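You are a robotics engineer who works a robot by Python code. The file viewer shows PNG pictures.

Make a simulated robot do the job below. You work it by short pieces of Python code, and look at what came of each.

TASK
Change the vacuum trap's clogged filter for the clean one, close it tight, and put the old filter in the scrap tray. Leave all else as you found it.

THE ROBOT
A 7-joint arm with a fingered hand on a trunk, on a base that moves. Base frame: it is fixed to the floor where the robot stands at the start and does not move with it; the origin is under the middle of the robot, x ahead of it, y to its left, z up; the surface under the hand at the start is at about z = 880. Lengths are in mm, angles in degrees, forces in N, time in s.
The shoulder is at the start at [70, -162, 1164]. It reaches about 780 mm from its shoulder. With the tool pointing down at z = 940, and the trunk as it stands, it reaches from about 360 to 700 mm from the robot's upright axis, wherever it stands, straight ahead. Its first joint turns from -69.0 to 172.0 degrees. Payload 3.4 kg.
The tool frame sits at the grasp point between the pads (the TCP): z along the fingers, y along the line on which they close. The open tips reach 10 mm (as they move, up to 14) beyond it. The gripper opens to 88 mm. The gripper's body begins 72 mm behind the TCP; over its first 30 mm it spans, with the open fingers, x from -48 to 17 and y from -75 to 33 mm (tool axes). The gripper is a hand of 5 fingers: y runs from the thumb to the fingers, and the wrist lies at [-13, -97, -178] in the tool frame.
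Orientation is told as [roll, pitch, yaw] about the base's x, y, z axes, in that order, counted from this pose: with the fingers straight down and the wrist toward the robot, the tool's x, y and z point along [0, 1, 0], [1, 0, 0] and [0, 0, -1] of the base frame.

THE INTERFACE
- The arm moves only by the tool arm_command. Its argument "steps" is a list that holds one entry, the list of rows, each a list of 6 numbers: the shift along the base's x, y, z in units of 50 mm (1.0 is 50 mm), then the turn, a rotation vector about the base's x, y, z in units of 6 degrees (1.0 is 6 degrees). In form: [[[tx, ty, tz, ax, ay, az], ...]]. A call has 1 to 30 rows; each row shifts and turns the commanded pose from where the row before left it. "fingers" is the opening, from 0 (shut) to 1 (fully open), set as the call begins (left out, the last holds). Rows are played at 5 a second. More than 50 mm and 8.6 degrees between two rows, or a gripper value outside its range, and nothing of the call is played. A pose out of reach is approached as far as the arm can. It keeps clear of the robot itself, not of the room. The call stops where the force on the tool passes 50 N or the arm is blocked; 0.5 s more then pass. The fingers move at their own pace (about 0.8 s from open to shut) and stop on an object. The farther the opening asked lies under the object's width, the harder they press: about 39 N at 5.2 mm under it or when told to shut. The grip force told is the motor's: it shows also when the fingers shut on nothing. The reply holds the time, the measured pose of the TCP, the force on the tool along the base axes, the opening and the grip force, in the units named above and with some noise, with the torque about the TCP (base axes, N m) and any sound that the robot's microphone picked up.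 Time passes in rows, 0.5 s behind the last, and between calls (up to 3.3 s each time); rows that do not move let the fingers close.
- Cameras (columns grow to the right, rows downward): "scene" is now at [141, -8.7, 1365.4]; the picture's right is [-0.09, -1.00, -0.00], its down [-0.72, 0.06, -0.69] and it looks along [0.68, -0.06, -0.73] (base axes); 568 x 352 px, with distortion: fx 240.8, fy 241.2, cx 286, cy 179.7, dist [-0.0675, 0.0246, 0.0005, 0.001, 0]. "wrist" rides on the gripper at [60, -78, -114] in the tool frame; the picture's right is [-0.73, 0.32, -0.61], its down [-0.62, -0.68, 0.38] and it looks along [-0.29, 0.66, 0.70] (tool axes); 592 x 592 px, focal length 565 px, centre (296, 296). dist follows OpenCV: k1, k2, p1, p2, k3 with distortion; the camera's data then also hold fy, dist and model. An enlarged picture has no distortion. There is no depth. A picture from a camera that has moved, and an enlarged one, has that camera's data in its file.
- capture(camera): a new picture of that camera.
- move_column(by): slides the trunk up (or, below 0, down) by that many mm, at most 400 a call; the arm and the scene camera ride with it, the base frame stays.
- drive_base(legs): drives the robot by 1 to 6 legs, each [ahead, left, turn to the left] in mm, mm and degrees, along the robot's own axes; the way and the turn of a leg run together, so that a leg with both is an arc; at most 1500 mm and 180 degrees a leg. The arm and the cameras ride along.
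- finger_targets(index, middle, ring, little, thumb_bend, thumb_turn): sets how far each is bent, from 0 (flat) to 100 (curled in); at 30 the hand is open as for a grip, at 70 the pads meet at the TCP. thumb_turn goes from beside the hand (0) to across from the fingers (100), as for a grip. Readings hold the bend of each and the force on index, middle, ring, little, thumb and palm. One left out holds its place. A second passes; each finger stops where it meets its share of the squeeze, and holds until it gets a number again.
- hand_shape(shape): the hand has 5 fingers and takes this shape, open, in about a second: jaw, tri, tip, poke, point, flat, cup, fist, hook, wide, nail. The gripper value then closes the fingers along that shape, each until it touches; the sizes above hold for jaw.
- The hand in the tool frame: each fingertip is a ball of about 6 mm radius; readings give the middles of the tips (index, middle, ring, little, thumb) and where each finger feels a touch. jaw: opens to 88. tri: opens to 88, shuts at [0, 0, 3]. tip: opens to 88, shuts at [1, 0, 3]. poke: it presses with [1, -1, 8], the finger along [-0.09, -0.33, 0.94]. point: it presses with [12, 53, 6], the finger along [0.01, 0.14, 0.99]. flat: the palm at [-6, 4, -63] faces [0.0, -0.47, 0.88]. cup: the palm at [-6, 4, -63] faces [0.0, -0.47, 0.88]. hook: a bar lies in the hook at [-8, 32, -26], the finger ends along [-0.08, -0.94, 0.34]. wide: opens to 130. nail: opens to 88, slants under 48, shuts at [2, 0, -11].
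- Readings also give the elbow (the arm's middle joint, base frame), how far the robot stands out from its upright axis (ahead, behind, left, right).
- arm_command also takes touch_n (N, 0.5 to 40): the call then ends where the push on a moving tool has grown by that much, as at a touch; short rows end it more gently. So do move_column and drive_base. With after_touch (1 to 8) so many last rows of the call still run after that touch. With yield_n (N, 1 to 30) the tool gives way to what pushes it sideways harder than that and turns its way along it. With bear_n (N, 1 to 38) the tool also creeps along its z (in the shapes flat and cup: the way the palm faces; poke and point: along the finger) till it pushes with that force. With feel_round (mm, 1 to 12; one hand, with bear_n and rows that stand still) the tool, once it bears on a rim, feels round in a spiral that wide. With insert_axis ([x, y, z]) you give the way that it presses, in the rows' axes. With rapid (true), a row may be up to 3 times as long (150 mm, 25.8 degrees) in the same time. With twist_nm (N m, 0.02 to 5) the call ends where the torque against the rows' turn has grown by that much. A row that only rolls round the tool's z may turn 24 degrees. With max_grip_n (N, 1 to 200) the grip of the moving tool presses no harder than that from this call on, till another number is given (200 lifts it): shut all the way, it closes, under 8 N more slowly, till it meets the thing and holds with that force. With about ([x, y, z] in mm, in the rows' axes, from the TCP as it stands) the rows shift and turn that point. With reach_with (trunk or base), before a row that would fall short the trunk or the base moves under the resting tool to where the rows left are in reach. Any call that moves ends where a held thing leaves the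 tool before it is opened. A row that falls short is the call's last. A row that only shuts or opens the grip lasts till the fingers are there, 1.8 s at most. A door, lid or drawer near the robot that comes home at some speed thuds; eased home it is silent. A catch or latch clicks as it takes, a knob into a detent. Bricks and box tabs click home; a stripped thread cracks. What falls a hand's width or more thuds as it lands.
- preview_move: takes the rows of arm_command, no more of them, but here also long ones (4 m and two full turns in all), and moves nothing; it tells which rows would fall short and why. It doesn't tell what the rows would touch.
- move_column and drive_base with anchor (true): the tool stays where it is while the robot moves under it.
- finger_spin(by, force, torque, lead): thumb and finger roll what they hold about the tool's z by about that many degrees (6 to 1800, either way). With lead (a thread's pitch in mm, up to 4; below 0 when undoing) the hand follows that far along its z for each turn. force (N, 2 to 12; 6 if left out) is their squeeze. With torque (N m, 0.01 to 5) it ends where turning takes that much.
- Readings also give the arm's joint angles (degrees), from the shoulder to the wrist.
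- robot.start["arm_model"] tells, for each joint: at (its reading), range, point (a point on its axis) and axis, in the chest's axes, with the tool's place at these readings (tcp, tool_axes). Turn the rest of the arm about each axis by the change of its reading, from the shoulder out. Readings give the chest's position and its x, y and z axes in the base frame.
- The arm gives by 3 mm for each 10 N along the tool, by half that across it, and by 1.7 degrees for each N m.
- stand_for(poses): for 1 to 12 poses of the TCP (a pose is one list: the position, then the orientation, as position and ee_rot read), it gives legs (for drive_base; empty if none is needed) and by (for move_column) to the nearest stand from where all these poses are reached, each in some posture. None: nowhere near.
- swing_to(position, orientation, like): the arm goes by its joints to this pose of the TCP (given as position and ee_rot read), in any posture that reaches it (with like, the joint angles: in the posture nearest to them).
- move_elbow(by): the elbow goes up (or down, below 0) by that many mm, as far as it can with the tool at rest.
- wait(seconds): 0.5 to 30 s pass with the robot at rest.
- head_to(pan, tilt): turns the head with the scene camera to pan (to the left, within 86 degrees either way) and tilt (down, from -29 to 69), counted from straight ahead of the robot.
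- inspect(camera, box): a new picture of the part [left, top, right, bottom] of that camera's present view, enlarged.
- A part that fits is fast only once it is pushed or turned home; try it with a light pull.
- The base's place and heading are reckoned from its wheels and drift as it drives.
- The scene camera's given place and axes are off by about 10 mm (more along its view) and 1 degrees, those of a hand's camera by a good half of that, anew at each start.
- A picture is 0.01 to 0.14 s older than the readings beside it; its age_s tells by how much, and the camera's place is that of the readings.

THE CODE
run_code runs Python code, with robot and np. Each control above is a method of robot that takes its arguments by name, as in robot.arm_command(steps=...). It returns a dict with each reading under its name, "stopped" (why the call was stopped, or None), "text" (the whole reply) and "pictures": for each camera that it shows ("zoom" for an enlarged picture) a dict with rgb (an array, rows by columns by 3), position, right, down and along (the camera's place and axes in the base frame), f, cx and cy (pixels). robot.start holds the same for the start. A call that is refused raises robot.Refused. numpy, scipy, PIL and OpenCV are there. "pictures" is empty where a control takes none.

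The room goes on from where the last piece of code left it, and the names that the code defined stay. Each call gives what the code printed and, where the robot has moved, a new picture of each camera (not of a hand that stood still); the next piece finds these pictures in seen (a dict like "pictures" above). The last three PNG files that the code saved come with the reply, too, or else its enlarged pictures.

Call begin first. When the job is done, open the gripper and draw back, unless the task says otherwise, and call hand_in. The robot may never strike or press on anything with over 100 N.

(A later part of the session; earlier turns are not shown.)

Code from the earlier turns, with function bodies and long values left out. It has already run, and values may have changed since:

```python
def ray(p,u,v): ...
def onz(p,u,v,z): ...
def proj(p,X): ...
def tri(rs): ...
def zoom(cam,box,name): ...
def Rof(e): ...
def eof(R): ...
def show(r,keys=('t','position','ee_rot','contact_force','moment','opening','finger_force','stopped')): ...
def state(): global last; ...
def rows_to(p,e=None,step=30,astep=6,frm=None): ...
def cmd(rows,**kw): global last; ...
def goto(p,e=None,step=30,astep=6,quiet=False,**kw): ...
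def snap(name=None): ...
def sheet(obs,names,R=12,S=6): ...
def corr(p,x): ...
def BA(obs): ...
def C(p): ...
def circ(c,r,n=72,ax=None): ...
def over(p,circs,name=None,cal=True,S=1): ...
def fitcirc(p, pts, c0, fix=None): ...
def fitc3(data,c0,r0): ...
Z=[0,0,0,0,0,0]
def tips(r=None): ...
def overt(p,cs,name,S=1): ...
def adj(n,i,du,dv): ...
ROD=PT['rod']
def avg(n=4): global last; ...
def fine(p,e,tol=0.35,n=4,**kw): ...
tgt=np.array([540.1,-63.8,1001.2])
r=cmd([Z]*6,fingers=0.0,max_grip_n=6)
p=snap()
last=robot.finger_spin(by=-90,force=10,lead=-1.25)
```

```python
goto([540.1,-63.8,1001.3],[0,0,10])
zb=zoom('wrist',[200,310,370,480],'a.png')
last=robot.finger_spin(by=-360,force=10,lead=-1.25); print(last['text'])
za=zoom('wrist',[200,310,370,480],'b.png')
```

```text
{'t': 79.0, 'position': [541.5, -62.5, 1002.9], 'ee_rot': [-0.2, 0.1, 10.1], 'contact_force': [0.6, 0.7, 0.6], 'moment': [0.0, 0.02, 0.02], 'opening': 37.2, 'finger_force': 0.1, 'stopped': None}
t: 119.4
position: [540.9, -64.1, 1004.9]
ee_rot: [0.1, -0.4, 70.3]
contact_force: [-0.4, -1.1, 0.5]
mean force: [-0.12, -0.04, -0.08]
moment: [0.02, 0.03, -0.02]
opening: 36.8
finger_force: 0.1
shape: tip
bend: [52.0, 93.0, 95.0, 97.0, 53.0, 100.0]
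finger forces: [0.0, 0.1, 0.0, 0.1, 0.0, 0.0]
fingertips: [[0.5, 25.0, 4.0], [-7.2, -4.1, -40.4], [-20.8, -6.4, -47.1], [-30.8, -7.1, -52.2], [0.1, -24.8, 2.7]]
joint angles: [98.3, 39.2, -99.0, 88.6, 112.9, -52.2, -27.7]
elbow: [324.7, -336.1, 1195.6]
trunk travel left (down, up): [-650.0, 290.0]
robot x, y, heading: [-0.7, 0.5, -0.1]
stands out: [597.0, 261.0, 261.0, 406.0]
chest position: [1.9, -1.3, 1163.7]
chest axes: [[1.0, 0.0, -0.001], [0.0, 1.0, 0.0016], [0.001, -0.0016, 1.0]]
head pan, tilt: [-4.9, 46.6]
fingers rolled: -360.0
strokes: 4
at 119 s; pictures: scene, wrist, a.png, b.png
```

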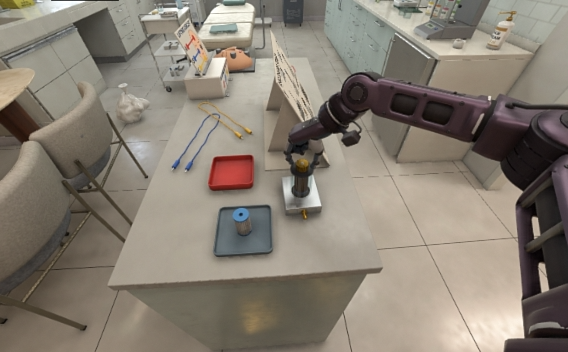

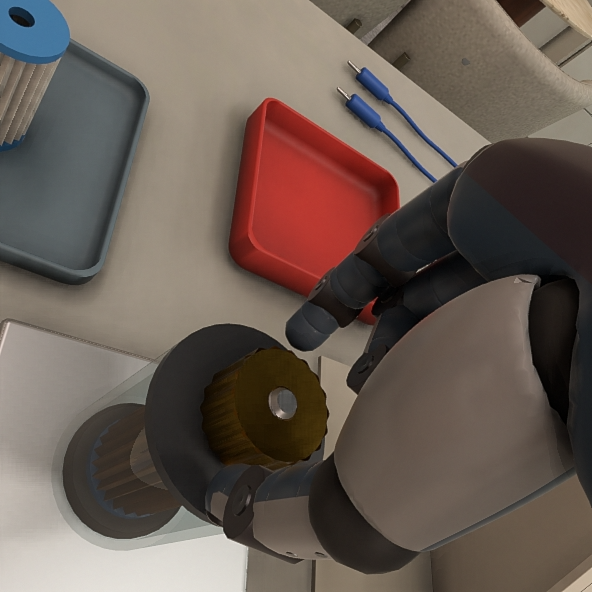

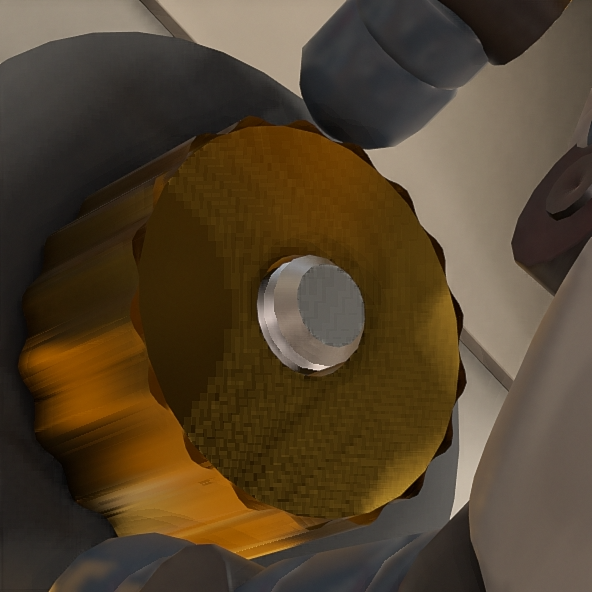

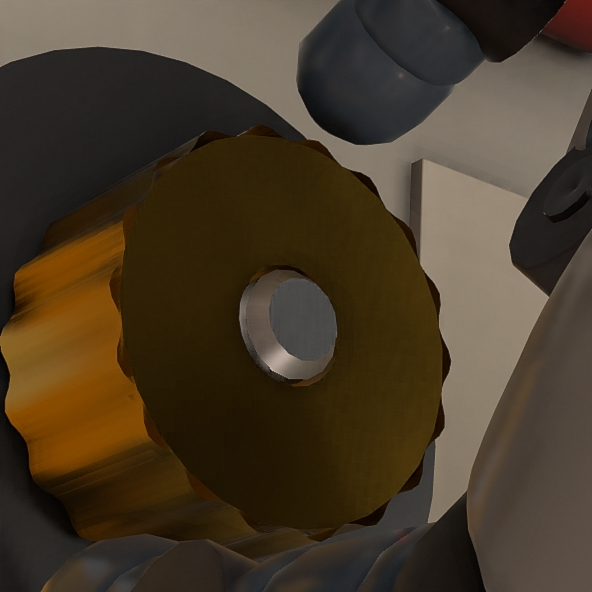

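```python
import time
goto([540.1,-63.8,1002.3],[0,0,0])
t0=time.time()
last=robot.finger_spin(by=-1440,force=8,lead=-1.25); print(last['text']); print(time.time()-t0)
za=zoom('wrist',[170,290,370,490],'b.png')
```

```text
{'t': 122.3, 'position': [538.9, -62.7, 1003.6], 'ee_rot': [-0.1, 0.0, 0.0], 'contact_force': [-0.6, -0.5, 0.3], 'moment': [0.0, 0.02, 0.01], 'opening': 36.8, 'finger_force': 0.1, 'stopped': None}
t: 185.9
position: [541.7, -62.8, 1004.7]
ee_rot: [0.7, -0.9, 89.4]
contact_force: [0.0, -0.9, 0.1]
mean force: [-0.27, -0.15, -0.21]
moment: [0.01, -0.02, -0.01]
opening: 34.3
finger_force: 0.1
shape: tip
bend: [54.0, 93.0, 95.0, 97.0, 54.0, 100.0]
finger forces: [0.0, 0.0, 0.1, 0.1, 0.0, 0.0]
fingertips: [[0.4, 23.0, 3.2], [-6.7, -2.9, -39.9], [-20.8, -6.4, -47.1], [-31.1, -7.3, -52.8], [0.1, -24.8, 2.7]]
joint angles: [93.5, 34.7, -92.0, 76.6, 122.7, -66.4, -53.6]
elbow: [340.8, -314.5, 1175.4]
trunk travel left (down, up): [-649.0, 291.0]
robot x, y, heading: [-0.7, 0.5, -0.1]
stands out: [604.0, 261.0, 261.0, 381.0]
chest position: [1.6, -1.5, 1163.1]
chest axes: [[1.0, 0.0, -0.0011], [0.0, 1.0, 0.0015], [0.0011, -0.0015, 1.0]]
head pan, tilt: [-4.9, 46.6]
fingers rolled: -570.0
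strokes: 7
94.45362734794617
at 186 s; pictures: scene, wrist, b.png
```

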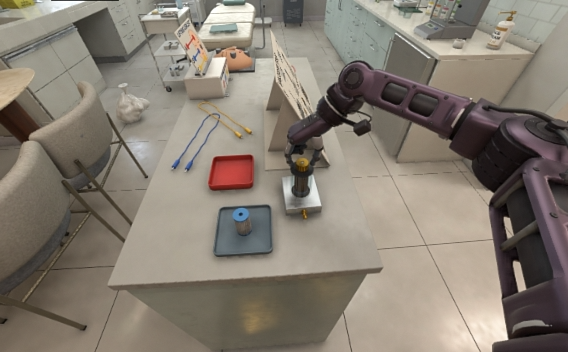

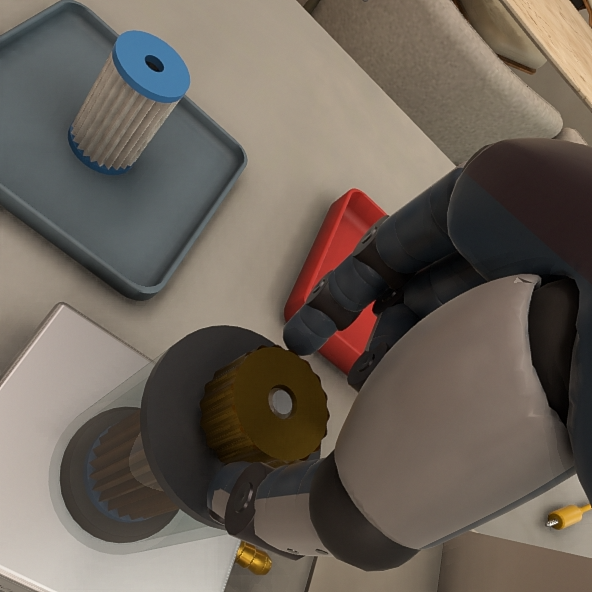

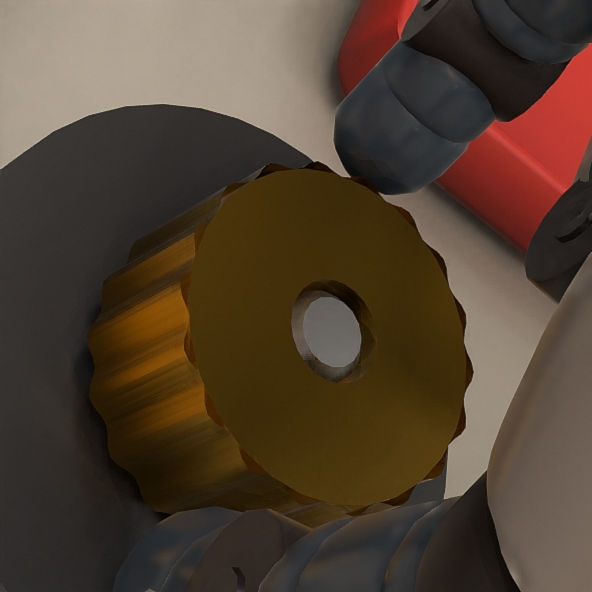

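```python
tot=1020
print([k for k in last.keys()])
def undo_once():
    global tot,last
    z=1000.3+tot/360*1.25
    goto([540.1,-63.8,z],[0,0,0],quiet=True)
    last=robot.finger_spin(by=-1440,force=8,lead=-1.25)
    tot+=-last['fingers rolled']
    print(tot,last['text'].split('head pan')[1].replace('\n',' | '));show(last)
    return last
for k in range(2):
    r=undo_once()
    if r['stopped'] or r['finger_force']>1: break
za=zoom('wrist',[170,290,370,490],'b.png')
```

```text
['stopped', 'text', 't', 'position', 'ee_rot', 'contact_force', 'mean force', 'moment', 'opening', 'finger_force', 'shape', 'bend', 'finger forces', 'fingertips', 'joint angles', 'elbow', 'trunk travel left (down, up)', 'robot x, y, heading', 'stands out', 'chest position', 'chest axes', 'head pan, tilt', 'fingers rolled', 'strokes', 'pictures']
1514.0 , tilt: [-4.9, 46.6] | fingers rolled: -494.0 | strokes: 10 | stopped: it turns too hard, or the strokes slip, at about 0.39 N m
{'t': 275.0, 'position': [525.2, -70.3, 1017.6], 'ee_rot': [0.4, -1.1, 19.1], 'contact_force': [-14.3, -5.0, 17.1], 'moment': [0.07, -0.19, 0.03], 'opening': 31.3, 'finger_force': 0.0, 'stopped': 'it turns too hard, or the strokes slip, at about 0.39 N m'}
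at 275 s; pictures: scene, wrist, b.png
```

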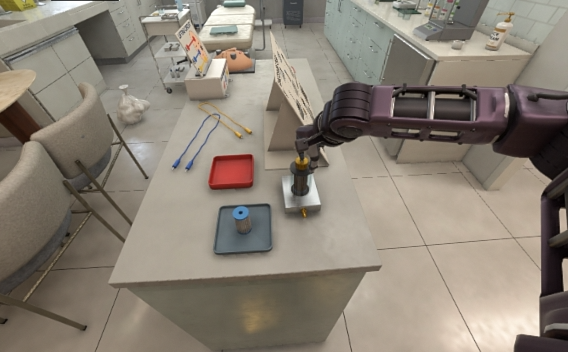

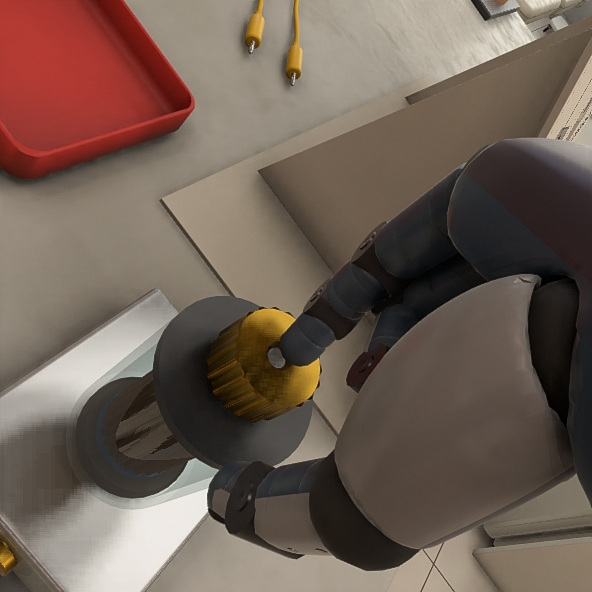

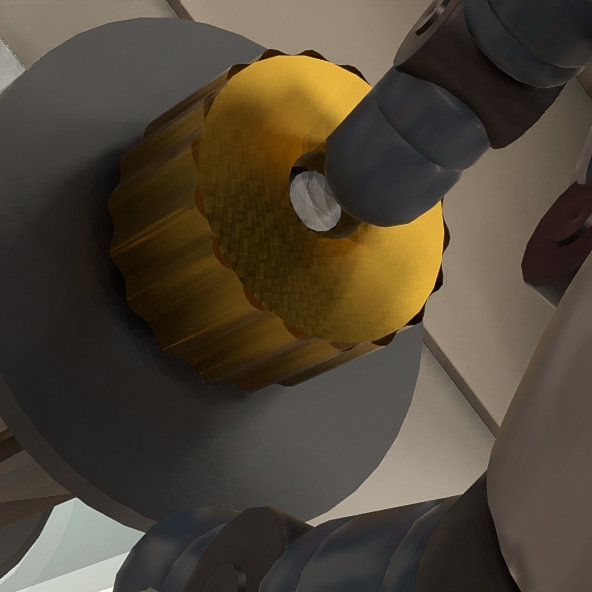

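```python
print(last['text'])
r=cmd([[-0.03,-0.01,0.15,0,0,0],[0,0,0.2,0,0,0],[0,0,0.2,0,0,0],Z]); print(r['text'])
p=snap(); overt(p,[([*ROD[:2],1008],14.3),([*ROD],2.7),([*ROD[:2],990],27.2),([*ROD[:2],912],23.5)],'a.png',S=2)
zs=zoom('scene',[262,140,346,222],'b.png')
```

```text
t: 275.0
position: [525.2, -70.3, 1017.6]
ee_rot: [0.4, -1.1, 19.1]
contact_force: [-14.3, -5.0, 17.1]
mean force: [-8.26, -2.14, 12.98]
moment: [0.07, -0.19, 0.03]
opening: 31.3
finger_force: 0.0
shape: tip
bend: [58.0, 93.0, 95.0, 97.0, 54.0, 100.0]
finger forces: [22.3, 0.0, 0.0, 0.0, 0.1, 0.1]
fingertips: [[-0.6, 18.1, 2.7], [-6.6, -2.3, -39.3], [-20.7, -5.7, -45.9], [-31.1, -7.3, -52.3], [0.1, -24.8, 2.7]]
touch: [[0.9, 21.0, 8.2], -, -, -, -]
joint angles: [105.9, 40.7, -105.0, 110.1, 67.9, -58.4, 59.6]
elbow: [312.4, -340.1, 1224.5]
trunk travel left (down, up): [-647.0, 293.0]
robot x, y, heading: [-0.7, 0.5, -0.1]
stands out: [565.0, 262.0, 261.0, 412.0]
chest position: [-5.9, -2.9, 1160.9]
chest axes: [[1.0, -0.0001, 0.0049], [0.0001, 1.0, 0.0023], [-0.0049, -0.0023, 1.0]]
head pan, tilt: [-4.9, 46.6]
fingers rolled: -494.0
strokes: 10
stopped: it turns too hard, or the strokes slip, at about 0.39 N m
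t: 276.4
position: [531.5, -72.8, 1036.5]
ee_rot: [0.3, -0.4, 18.8]
contact_force: [-0.4, -0.3, 0.6]
moment: [-0.01, 0.0, -0.03]
opening: 38.2
finger_force: 0.0
shape: tip
bend: [52.0, 93.0, 95.0, 97.0, 48.0, 100.0]
finger forces: [0.0, 0.0, 0.1, 0.0, 0.0, 0.0]
fingertips: [[-0.1, 23.9, 4.4], [-6.6, -2.3, -39.3], [-20.7, -5.7, -45.9], [-31.1, -7.3, -52.3], [0.1, -24.8, 2.7]]
joint angles: [108.1, 40.8, -103.5, 109.3, 71.9, -60.5, 57.2]
elbow: [311.2, -341.3, 1230.3]
joints allow a turn about the tool's z of: [100.0, -90.0]
trunk travel left (down, up): [-647.0, 293.0]
robot x, y, heading: [-0.6, 0.5, -0.1]
stands out: [572.0, 261.0, 261.0, 410.0]
chest position: [1.0, -1.5, 1161.4]
chest axes: [[1.0, 0.0001, -0.001], [-0.0001, 1.0, 0.0015], [0.001, -0.0015, 1.0]]
head pan, tilt: [-4.9, 46.6]
at 276 s; pictures: scene, wrist, a.png, b.png
```

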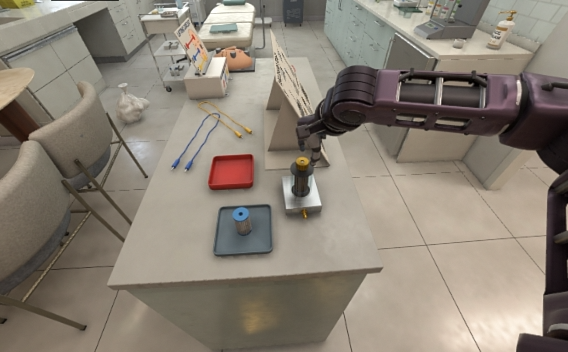

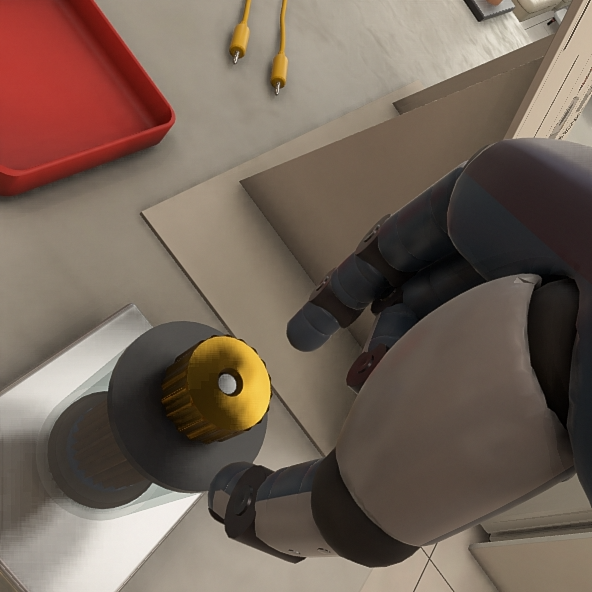

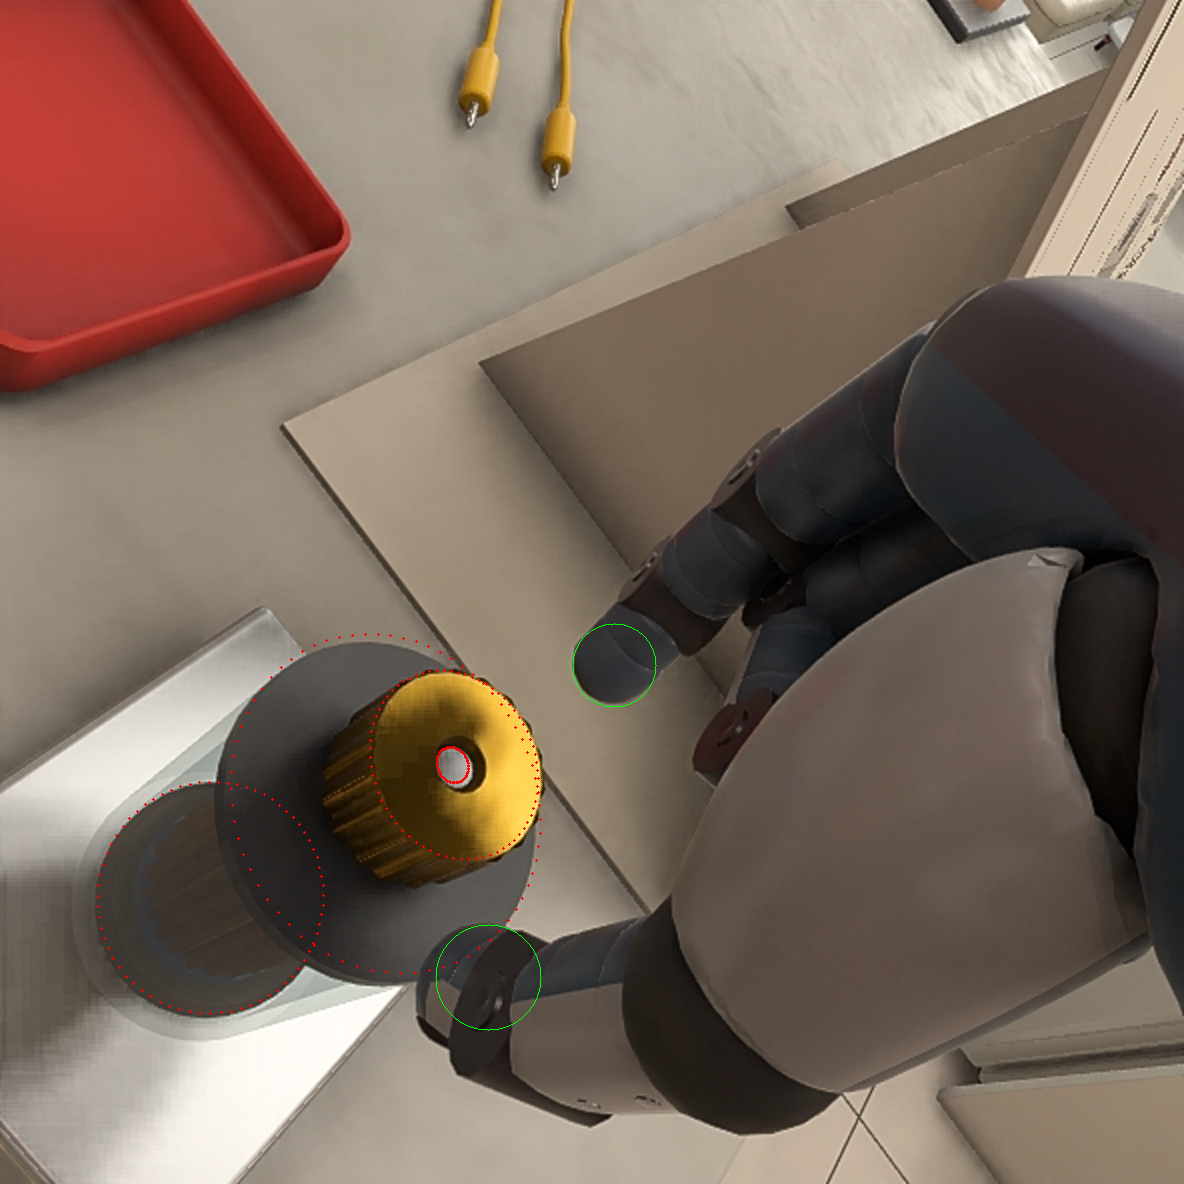

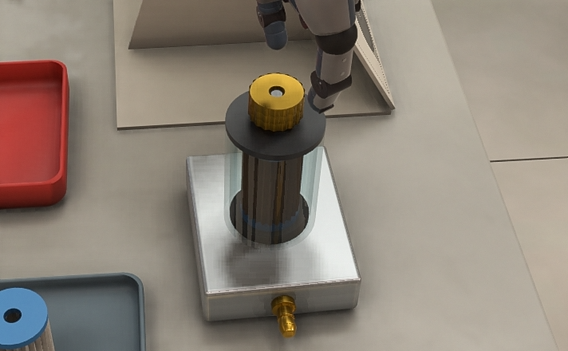

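```python
AX=np.array([540.1,-63.8])
cmd([Z]*2,fingers=0.5)
goto([*AX,1030],[0,0,-20])
goto([*AX,1003],[0,0,-20],step=6,touch_n=3)
def brief(r,tag=''): print(tag,'pos',r['position'],'rot',r['ee_rot'],'F',r.get('mean force',r['contact_force']),'M',r['moment'],'op',r['opening'],r['finger forces'][0],r['finger forces'][4],r.get('touch'),r['stopped'],[l for l in r['text'].split('\n') if 'sound' in l or 'heard' in l])
r=cmd([Z]*2,fingers=0,max_grip_n=10); brief(r,'grip')
for k in range(3):
    r=cmd([[0,0,1.25*36/360/50/3,0,0,2]]*3+[Z,Z]); brief(r,'turn')
```

```text
{'t': 279.6, 'position': [541.0, -61.5, 1029.3], 'ee_rot': [0.0, 0.2, -20.0], 'contact_force': [0.4, -0.8, 0.0], 'moment': [-0.01, -0.03, 0.0], 'opening': 42.9, 'finger_force': 0.0, 'stopped': None}
{'t': 281.1, 'position': [539.1, -64.7, 1001.9], 'ee_rot': [0.2, -0.1, -19.9], 'contact_force': [0.6, 0.1, -0.7], 'moment': [0.0, -0.02, -0.03], 'opening': 42.9, 'finger_force': 0.2, 'stopped': None}
grip pos [539.5, -65.2, 1001.8] rot [0.2, -0.2, -19.9] F [0.87, -0.2, 0.06] M [-0.03, -0.03, -0.01] op 24.0 11.1 9.2 [[0.9, 17.3, 4.3], None, None, None, [0.0, -12.2, 2.0]] None []
turn pos [539.9, -64.4, 1001.3] rot [0.1, -0.1, 16.0] F [0.5, -0.87, 0.35] M [-0.02, -0.01, 0.01] op 23.9 10.3 9.9 [[1.0, 15.9, 2.4], None, None, None, [-0.9, -13.6, 2.2]] None []
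turn pos [539.9, -64.5, 1002.4] rot [0.1, -0.2, 52.0] F [2.21, -3.1, 0.09] M [-0.06, 0.01, 0.01] op 24.2 9.2 10.5 [[0.7, 15.8, 3.3], None, None, None, [-0.3, -13.9, 2.2]] None []
turn pos [540.0, -64.3, 1002.6] rot [0.2, -0.6, 87.9] F [3.6, -3.27, 0.1] M [0.0, -0.01, -0.01] op 24.1 8.3 11.0 [[-0.6, 15.9, 3.1], None, None, None, [-0.3, -14.1, 1.9]] None []
at 287 s; pictures: scene, wrist
```

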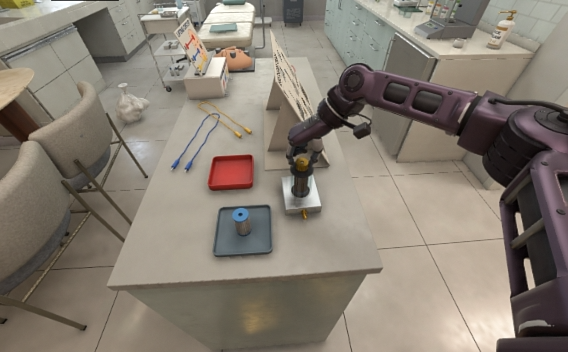

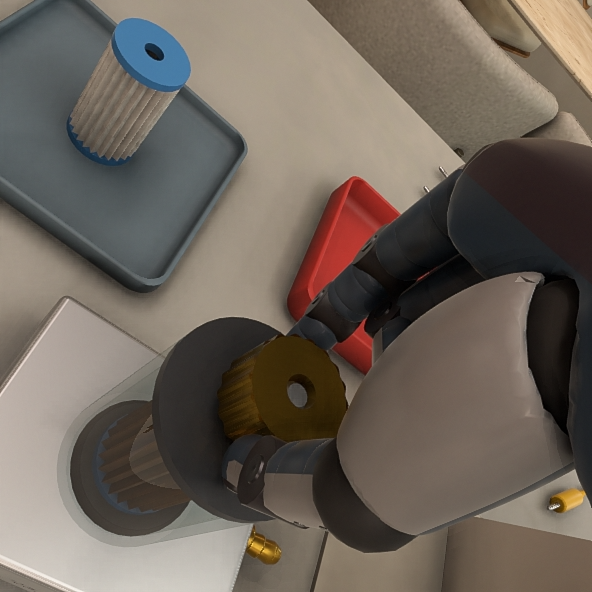

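```python
def mf(r): return np.array(r.get('mean force',r['contact_force']))
def pull(d=2.5):
    r=cmd([[0,0,d/50,0,0,0],Z,Z,Z]); return mf(r),r
f,r=pull(); brief(r,'pull')
r=cmd([[0,0,-2.5/50,0,0,0],Z,Z]); brief(r,'back')
cur=88
def undo_stroke(y0=-30,y1=90):
    global cur,turned
    cmd([Z],fingers=0.46)
    n=6
    r=cmd([[0,0,0,0,0,(y0-cur)/n/6]]*n+[Z]); cur=y0
    if r['stopped']: brief(r,'STOP');return 'stop'
    r=cmd([Z]*2,fingers=0,max_grip_n=10); g=r
    if r['stopped'] or not 21<r['opening']<29: brief(r,'BADGRIP');return 'stop'
    n=8
    r=cmd([[0,0,1.25*(y1-y0)/360/50/n,0,0,(y1-y0)/n/6]]*n+[Z,Z]); cur=y1; t=r; turned+=y1-y0
    if r['stopped']: brief(r,'STOP');return 'stop'
    f,r=pull()
    print(turned,'grip',g['position'],mf(g),'| turn',t['position'],mf(t),t['moment'][2],'| pull',f,r['opening'],[x and x[2] for x in r['touch']][::4],[l for l in r['text'].split('\n') if 'sound' in l])
    if f[2]>-1.5: return 'free'
    cmd([[0,0,-2.5/50,0,0,0],Z])
    return 'on'
turned=108
for k in range(6):
    s=undo_stroke()
    if s!='on': print(s);break
za=zoom('wrist',[170,290,370,490],'b.png')
```

```text
pull pos [538.9, -64.0, 1004.0] rot [0.4, -0.6, 87.9] F [4.47, -2.5, -0.44] M [0.02, -0.03, -0.02] op 24.1 8.8 10.6 [[0.7, 15.8, 3.8], None, None, None, [-1.4, -14.0, 1.9]] None []
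back pos [539.7, -64.0, 1002.4] rot [0.4, -0.6, 87.9] F [4.15, -2.93, -0.24] M [0.01, -0.01, -0.01] op 24.1 8.3 11.2 [[0.6, 14.8, 3.8], None, None, None, [-0.5, -14.2, 1.9]] None []
228 grip [538.7, -65.3, 1002.2] [ 0.2  -0.58  0.14] | turn [541.0, -64.0, 1002.9] [ 4.26 -0.83  0.45] 0.0 | pull [ 4.62  0.02 -1.6 ] 22.5 [2.1, 2.2] []
BADGRIP pos [540.2, -65.4, 1004.0] rot [0.1, -0.1, -30.0] F [1.27, -0.5, 0.23] M [-0.05, -0.04, -0.01] op 20.7 10.9 8.4 [[0.2, 14.0, 4.2], None, None, None, [0.6, -14.8, 1.7]] None []
stop
at 304 s; pictures: scene, wrist, b.png
```

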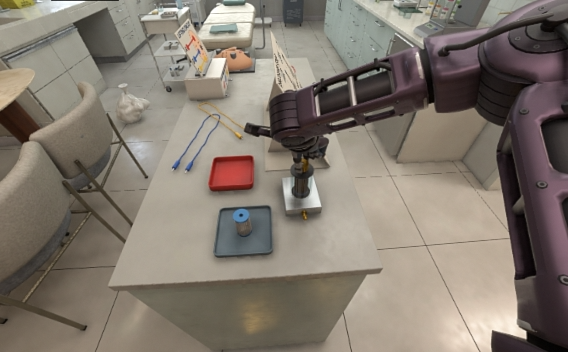

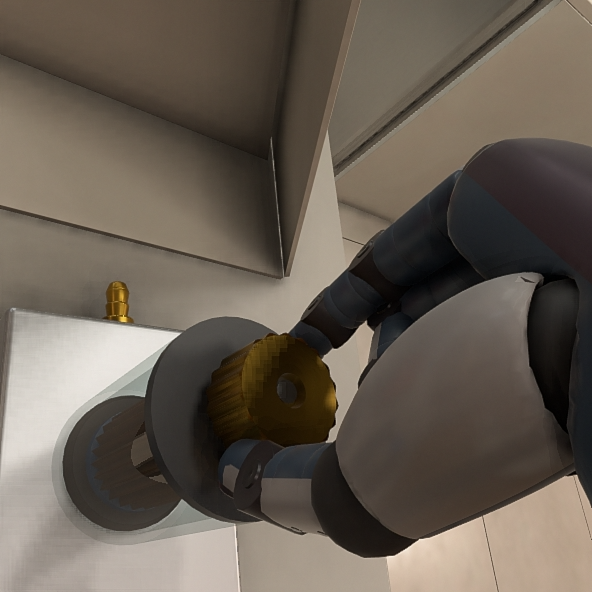

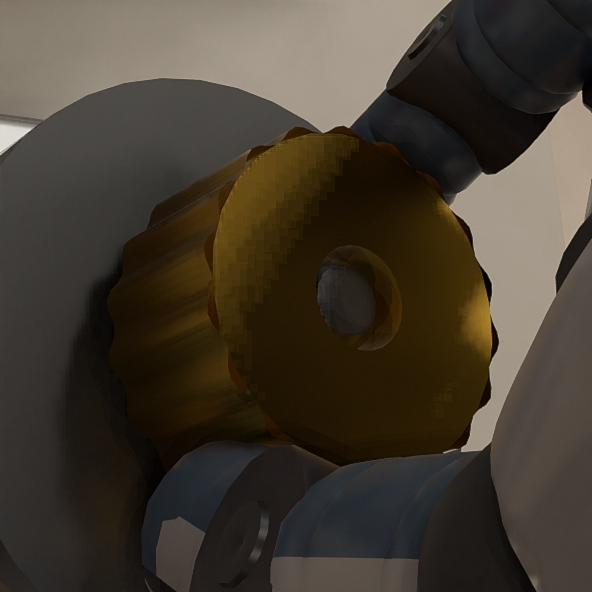

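```python
for k in range(4):
    f,r=pull(1.5); brief(r,'pull')
    if f[2]<-5: break
za=zoom('wrist',[170,290,370,490],'b.png')
r=cmd([[0,0,-1.5*(k+1)/50,0,0,0],Z,Z]); brief(r,'back')
za=zoom('wrist',[170,290,370,490],'c.png')
```

```text
pull pos [540.1, -65.4, 1004.9] rot [0.0, 0.0, -30.1] F [2.17, -0.66, -0.2] M [0.01, -0.02, 0.01] op 21.2 11.8 9.3 [[0.5, 13.9, 4.4], None, None, None, [0.6, -15.7, 1.9]] None []
pull pos [539.8, -65.4, 1005.8] rot [0.1, 0.0, -29.8] F [2.73, -0.63, -1.24] M [-0.05, -0.04, -0.02] op 21.3 11.6 9.3 [[-0.5, 13.5, 4.4], None, None, None, [-0.5, -14.9, 2.1]] None []
pull pos [539.0, -65.1, 1006.8] rot [0.1, 0.0, -29.8] F [3.56, -0.15, -2.21] M [0.03, -0.01, -0.01] op 21.7 12.0 9.0 [[-0.5, 14.0, 4.3], None, None, None, [-0.5, -15.3, 1.5]] None []
pull pos [538.7, -64.7, 1009.1] rot [0.1, 0.0, -29.8] F [2.0, -0.83, -1.28] M [0.01, 0.02, -0.04] op 21.6 12.0 9.5 [[-0.1, 13.4, 3.8], None, None, None, [-1.1, -14.1, 1.9]] None []
back pos [541.2, -65.1, 1002.7] rot [0.1, -0.1, -29.8] F [1.97, -0.73, -0.38] M [0.0, 0.0, 0.01] op 21.7 12.1 9.6 [[-0.1, 14.4, 4.8], None, None, None, [-1.1, -15.3, 1.4]] None []
at 308 s; pictures: scene, wrist, b.png, c.png
```

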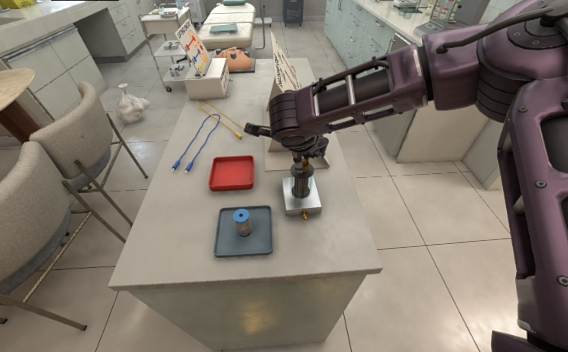

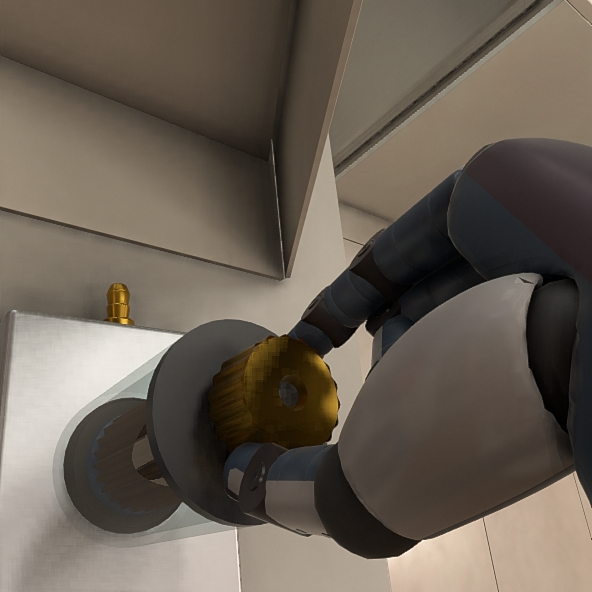

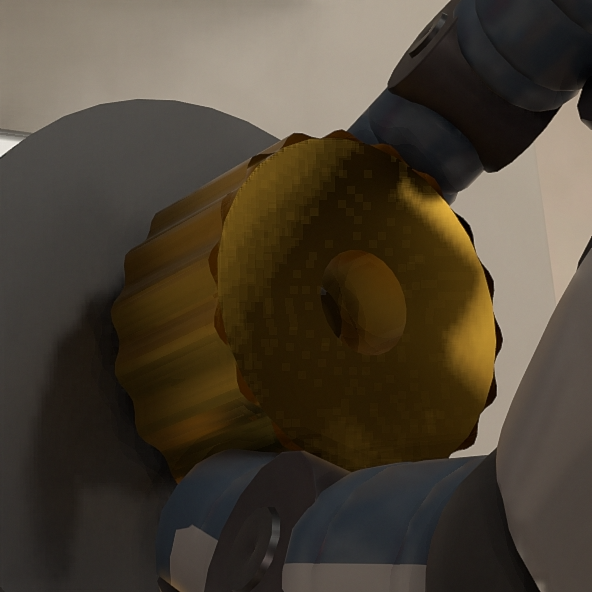

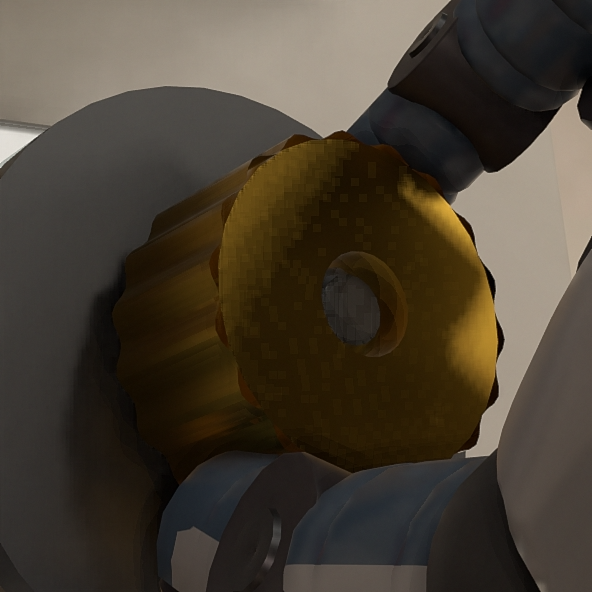

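```python
cmd([Z]*2,fingers=0.48)
goto([*AX,1005.3],[0,0,0]); 
r=cmd([Z]*3,fingers=0,max_grip_n=8); brief(r,'grip')
GN=dict(last)
zn0=zoom('wrist',[170,290,370,490],'b.png')
for p_ in [[420,-50,893],[420,-140,960],[440,210,960],[640,120,950],[452,78,940]]:
    print(p_,robot.preview_move(steps=[rows_to(p_,[0,0,0])])['text'].split('\n')[0])
```

```text
{'t': 311.4, 'position': [539.8, -63.0, 1007.0], 'ee_rot': [0.0, -0.5, -0.1], 'contact_force': [0.0, 0.2, 0.4], 'moment': [0.02, 0.01, -0.01], 'opening': 43.0, 'finger_force': 0.0, 'stopped': None}
grip pos [540.1, -63.4, 1006.5] rot [0.0, -0.4, -0.3] F [0.13, -0.34, 0.07] M [0.01, -0.01, -0.01] op 28.1 6.5 6.7 [[0.5, 14.5, 3.2], None, None, None, [0.6, -13.1, 2.4]] None []
[420, -50, 893] every row is in reach
[420, -140, 960] every row is in reach
[440, 210, 960] every row is in reach
[640, 120, 950] every row is in reach
[452, 78, 940] every row is in reach
at 313 s; pictures: scene, wrist, b.png
```

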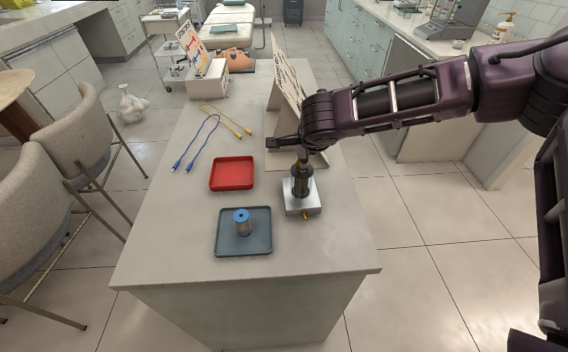

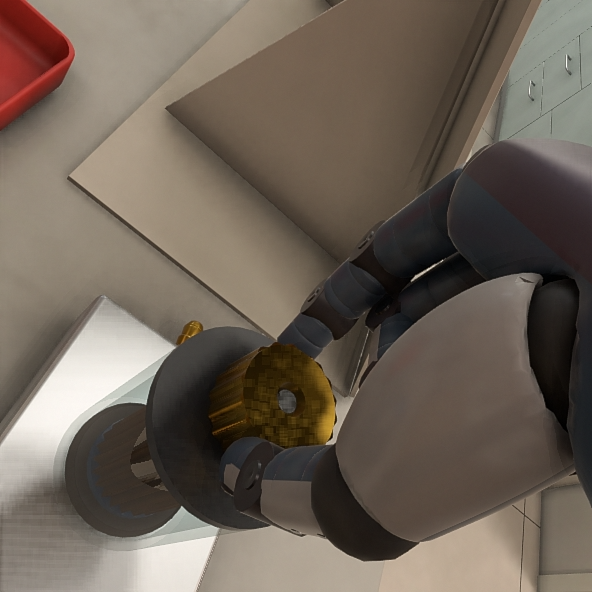

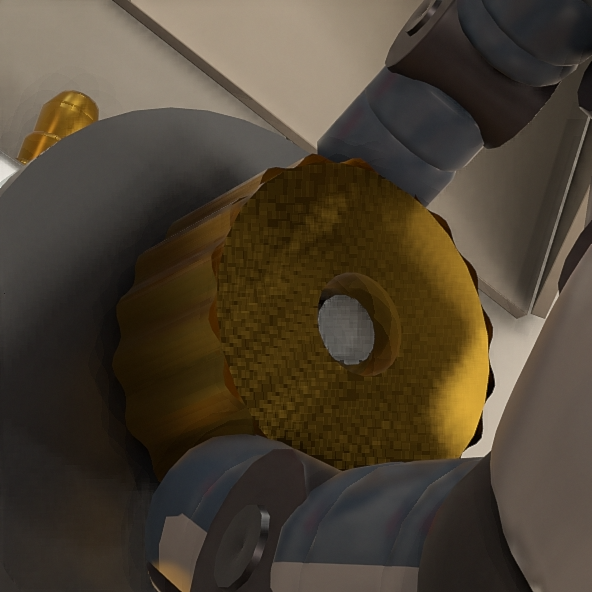

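```python
for k in range(4):
    r=cmd([[0,0,2.5/50,0,0,0]]*2+[Z,Z],touch_n=6); brief(r,'lift')
    if r['stopped']: break
zn1=zoom('wrist',[170,290,370,490],'b.png')
zs=zoom('scene',[272,140,336,200],'a.png')
```

```text
lift pos [540.5, -63.0, 1011.1] rot [0.1, -0.3, -0.3] F [-0.03, 0.04, -2.24] M [0.04, 0.02, 0.03] op 25.2 6.7 6.7 [[0.8, 14.2, 3.0], None, None, None, [-0.3, -14.2, 1.3]] None []
lift pos [540.5, -63.3, 1016.9] rot [0.1, -0.2, -0.3] F [-0.58, 0.2, -0.26] M [0.03, 0.0, 0.0] op 25.2 6.8 6.7 [[0.6, 14.8, 2.8], None, None, None, [-0.2, -13.6, 2.1]] None []
lift pos [541.5, -63.6, 1020.6] rot [0.1, -0.2, -0.3] F [-0.14, -0.1, -0.78] M [-0.02, -0.01, -0.02] op 25.2 6.8 6.7 [[0.9, 15.2, 3.6], None, None, None, [-0.1, -13.5, 2.0]] None []
lift pos [540.8, -64.3, 1026.6] rot [0.1, -0.2, -0.3] F [-0.07, -0.16, -0.6] M [-0.01, 0.0, -0.01] op 25.2 6.8 6.7 [[1.2, 15.3, 2.9], None, None, None, [-0.1, -13.5, 1.8]] None []
at 317 s; pictures: scene, wrist, b.png, a.png
```

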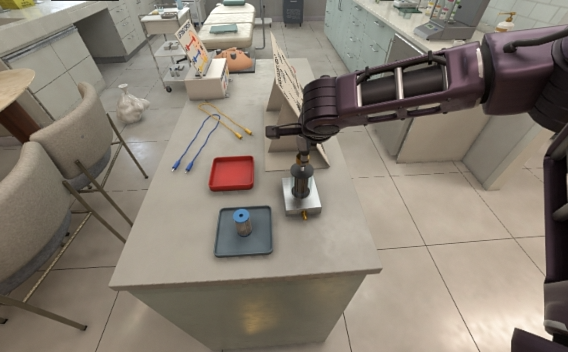

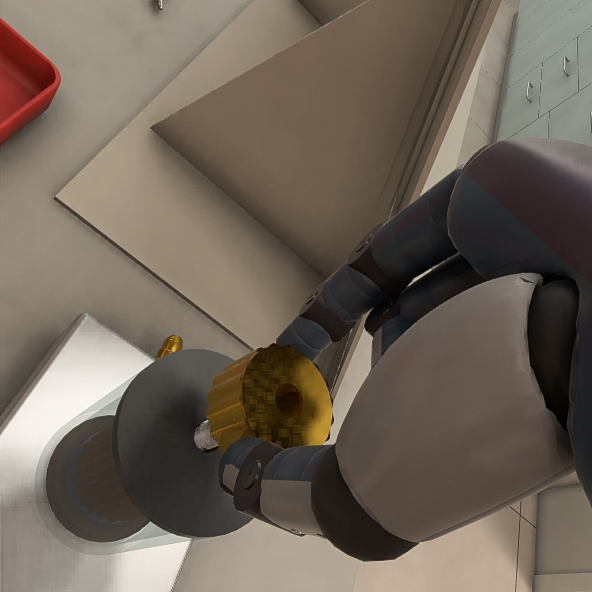

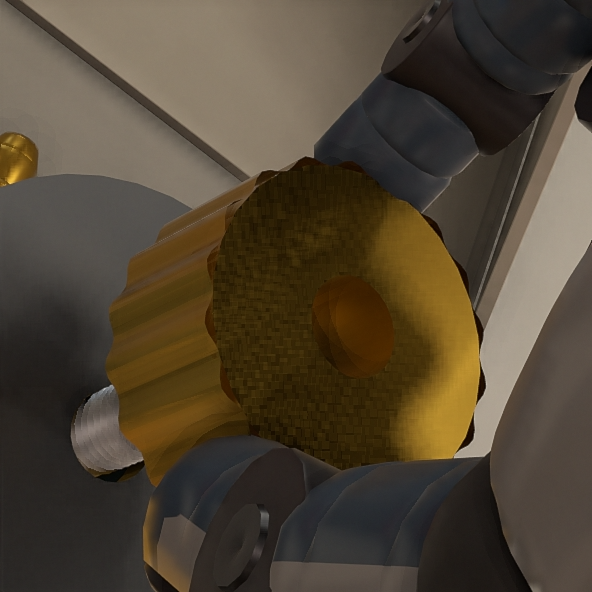

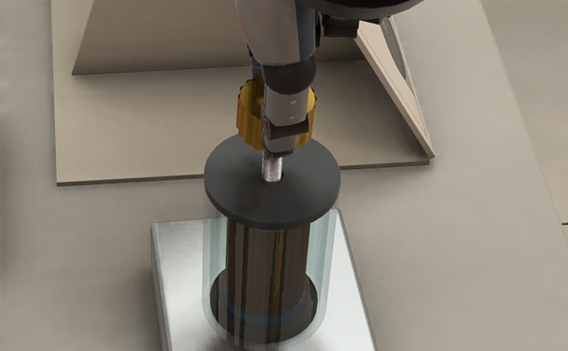

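```python
goto([540,-64,1045],step=15)
goto([405,-40,1045],[0,0,0],step=20)
goto([405,-40,905],[0,0,0],step=20)
r=cmd([Z]*3); brief(r)
r=cmd([[0,0,-1.5/50,0,0,0]]*14,touch_n=2); brief(r,'down')
r=cmd([Z]*3); brief(r)
zn2=zoom('wrist',[170,290,370,490],'b.png')
```

```text
{'t': 318.3, 'position': [540.7, -64.5, 1042.4], 'ee_rot': [0.0, -0.2, -0.3], 'contact_force': [-0.2, 0.6, -1.1], 'moment': [-0.01, 0.02, 0.01], 'opening': 25.2, 'finger_force': 8.3, 'stopped': None}
{'t': 320.3, 'position': [403.0, -38.3, 1047.5], 'ee_rot': [0.1, 0.0, 0.1], 'contact_force': [-0.3, 0.2, -0.4], 'moment': [0.0, -0.02, -0.02], 'opening': 25.2, 'finger_force': 8.3, 'stopped': None}
{'t': 322.2, 'position': [403.2, -40.1, 905.9], 'ee_rot': [0.1, 0.1, 0.2], 'contact_force': [0.0, 0.7, -1.0], 'moment': [-0.03, -0.05, 0.0], 'opening': 24.7, 'finger_force': 8.2, 'stopped': None}
 pos [403.3, -40.5, 906.3] rot [0.1, 0.1, 0.2] F [-0.16, 0.24, -0.9] M [-0.01, -0.01, -0.02] op 24.7 6.6 6.6 [[0.4, 14.2, 3.5], None, None, None, [0.6, -15.0, 1.4]] None []
down pos [404.3, -39.8, 893.9] rot [0.1, 0.1, 0.2] F [-0.1, -0.5, -0.3] M [0.0, -0.01, 0.0] op 24.2 7.5 7.3 [[-0.5, 13.0, 2.8], None, None, None, [0.4, -14.9, 1.8]] stopped in row 10: the force on the tool changed by as much as was asked; the commanded pose now lies on the row's line, as far along as the tool got []
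 pos [405.7, -40.1, 894.3] rot [0.1, 0.1, 0.2] F [-0.62, 0.26, 0.2] M [0.02, 0.0, 0.0] op 24.0 7.0 7.2 [[0.4, 14.4, 2.4], None, None, None, [0.9, -14.9, 2.2]] None []
at 327 s; pictures: scene, wrist, b.png
```

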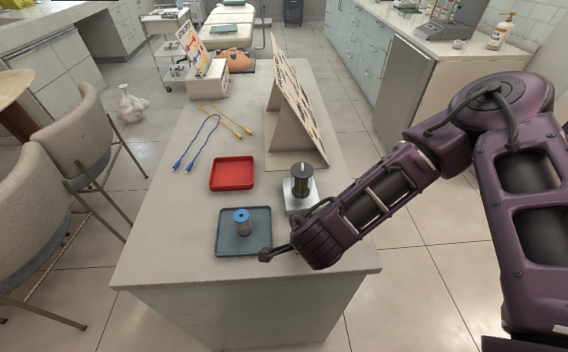

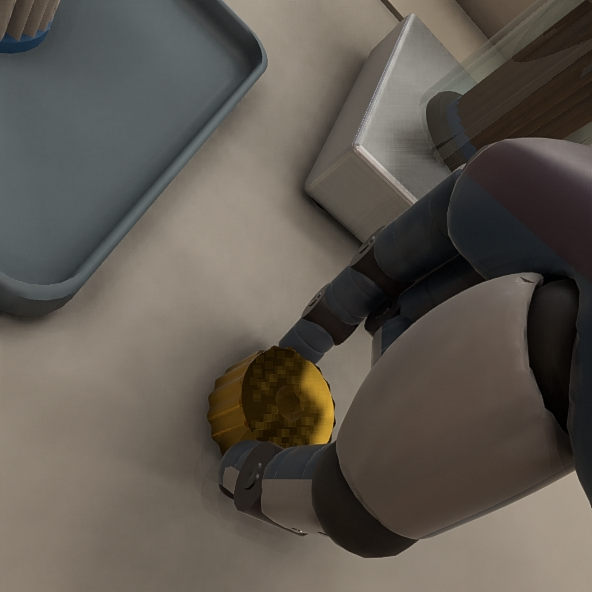

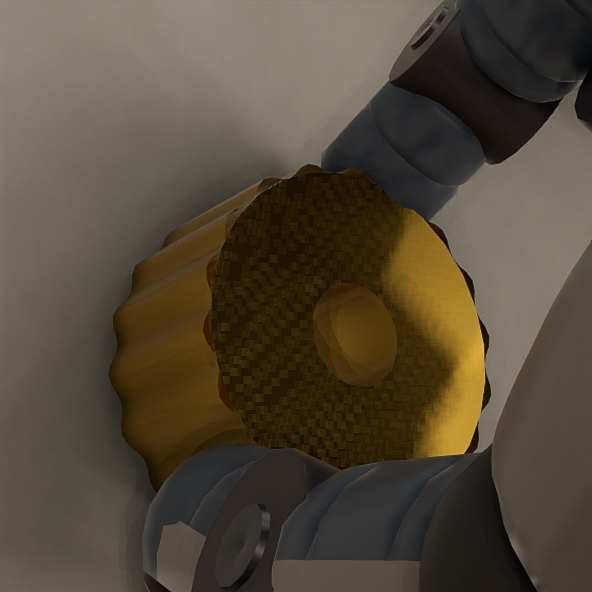

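```python
r=cmd([[0,0,-1/50,0,0,0],Z,Z,Z]); brief(r)
NUTP=np.array(r['position'])
r=cmd([Z]*3,fingers=0.5); brief(r)
r=cmd([[0,0,0.2,0,0,0]]*3+[Z]); brief(r)
pn=snap()
zn3=zoom('wrist',[130,330,330,530],'b.png')
goto([405,-40,1060],[0,0,0])
last=robot.hand_shape(shape='jaw'); print(last['fingertips'])
for f in [0.8,0.62,0.5,0.4]:
    r=cmd([Z]*3,fingers=f); print(f,r['opening'],r['fingertips'])
last=robot.hand_shape(shape='tri'); print(last['fingertips'])
for f in [0.8,0.62,0.5,0.4]:
    r=cmd([Z]*3,fingers=f); print(f,r['opening'],r['fingertips'])
```

```text
pos [406.0, -39.9, 893.8] rot [0.1, 0.1, 0.1] F [-0.28, -0.02, 2.78] M [0.03, 0.03, -0.01] op 23.6 7.3 7.1 [[-0.1, 13.8, 3.4], None, None, None, [0.3, -14.7, 3.0]] None []
 pos [404.9, -40.3, 891.9] rot [0.1, 0.1, 0.2] F [0.16, 0.19, 0.76] M [-0.01, -0.01, 0.04] op 44.0 0.0 0.0 None None []
 pos [405.7, -40.3, 922.9] rot [0.2, 0.1, 0.2] F [0.7, 0.0, 0.2] M [-0.02, 0.0, -0.02] op 44.0 0.1 0.0 None None []
{'t': 331.9, 'position': [404.6, -40.4, 1058.1], 'ee_rot': [-0.2, 0.1, -0.3], 'contact_force': [-0.3, -1.0, 0.2], 'moment': [0.01, -0.01, -0.01], 'opening': 43.9, 'finger_force': 0.1, 'stopped': None}
[[5.0, 48.7, 1.6], [-9.0, 46.7, 3.8], [-22.9, 41.9, 2.2], [-36.4, 38.2, -11.6], [-0.1, -50.4, 1.3]]
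0.8 69.8 [[4.3, 41.1, 3.3], [-9.1, 41.2, 3.7], [-23.4, 42.1, -0.1], [-36.4, 41.1, -12.0], [0.4, -41.8, 1.5]]
0.62 54.7 [[4.7, 34.4, 3.1], [-8.3, 33.3, 2.6], [-23.4, 33.5, 0.7], [-35.6, 36.1, -10.2], [-0.1, -33.3, 1.7]]
0.5 44.1 [[4.4, 27.9, 2.9], [-9.1, 28.2, 3.0], [-23.2, 28.1, -0.6], [-34.8, 27.9, -8.1], [-0.3, -28.9, 1.5]]
0.4 35.5 [[5.1, 23.5, 2.9], [-9.2, 23.8, 2.6], [-22.9, 23.7, 0.0], [-35.9, 25.4, -10.5], [-0.4, -24.0, 3.3]]
[[7.5, 49.5, 2.9], [-7.5, 48.9, 4.3], [-21.8, -5.7, -42.8], [-30.2, -8.1, -49.6], [0.2, -47.9, 2.0]]
0.8 70.8 [[6.7, 41.0, 3.1], [-6.3, 40.5, 2.9], [-20.5, -6.1, -48.3], [-31.6, -6.6, -51.8], [-0.2, -42.5, 4.3]]
0.62 54.6 [[6.9, 33.2, 3.1], [-7.1, 33.3, 3.0], [-20.5, -6.1, -48.3], [-31.6, -6.6, -51.8], [-0.2, -32.7, 2.8]]
0.5 43.8 [[7.1, 28.2, 2.9], [-7.4, 27.5, 3.1], [-20.5, -6.1, -48.3], [-31.6, -6.6, -51.8], [0.3, -29.0, 2.8]]
0.4 35.5 [[6.6, 23.6, 2.4], [-7.0, 24.0, 4.1], [-21.7, -6.6, -46.5], [-31.6, -6.6, -51.8], [-0.1, -24.7, 1.8]]
at 344 s; pictures: scene, wrist, b.png
```

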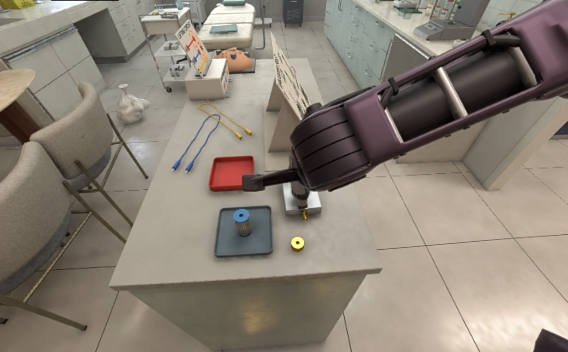

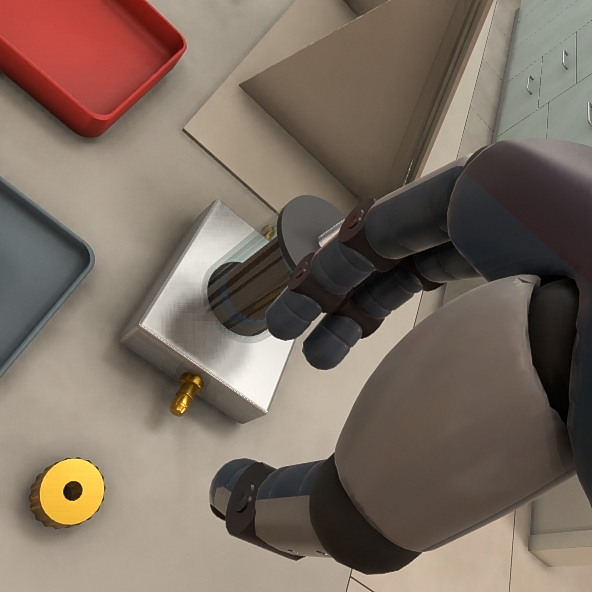

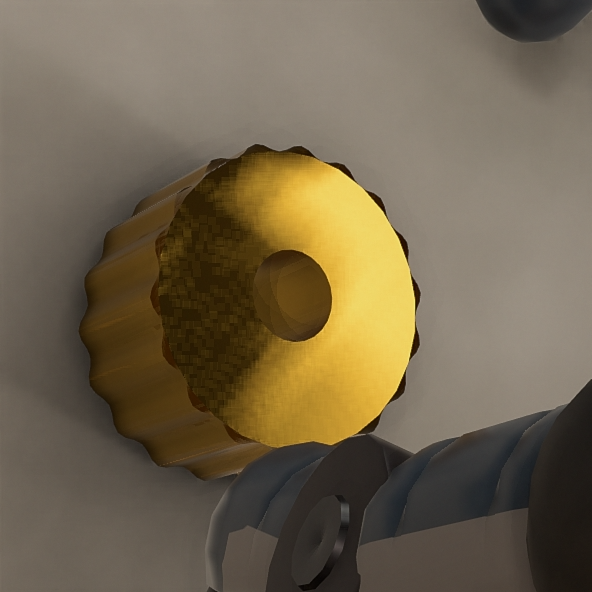

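```python
cmd([Z]*2,fingers=0.9)
goto([500,-64,1060],[0,0,0]); state()
p=snap(); u,v=proj(C(p),[*AX,975]); print(u,v)
zl=zoom('wrist',[int(u-130),int(v-120),int(u+110),int(v+120)],'a.png')
zs=zoom('scene',[272,150,336,210],'b.png')
```

```text
{'t': 346.4, 'position': [500.3, -63.8, 1061.4], 'ee_rot': [-0.2, -0.2, -0.4], 'contact_force': [0.6, 0.1, 0.4], 'moment': [0.01, 0.02, -0.01], 'opening': 79.6, 'finger_force': 0.1, 'stopped': None}
189.34950247291226 374.1708832798157
at 347 s; pictures: scene, wrist, a.png, b.png
```

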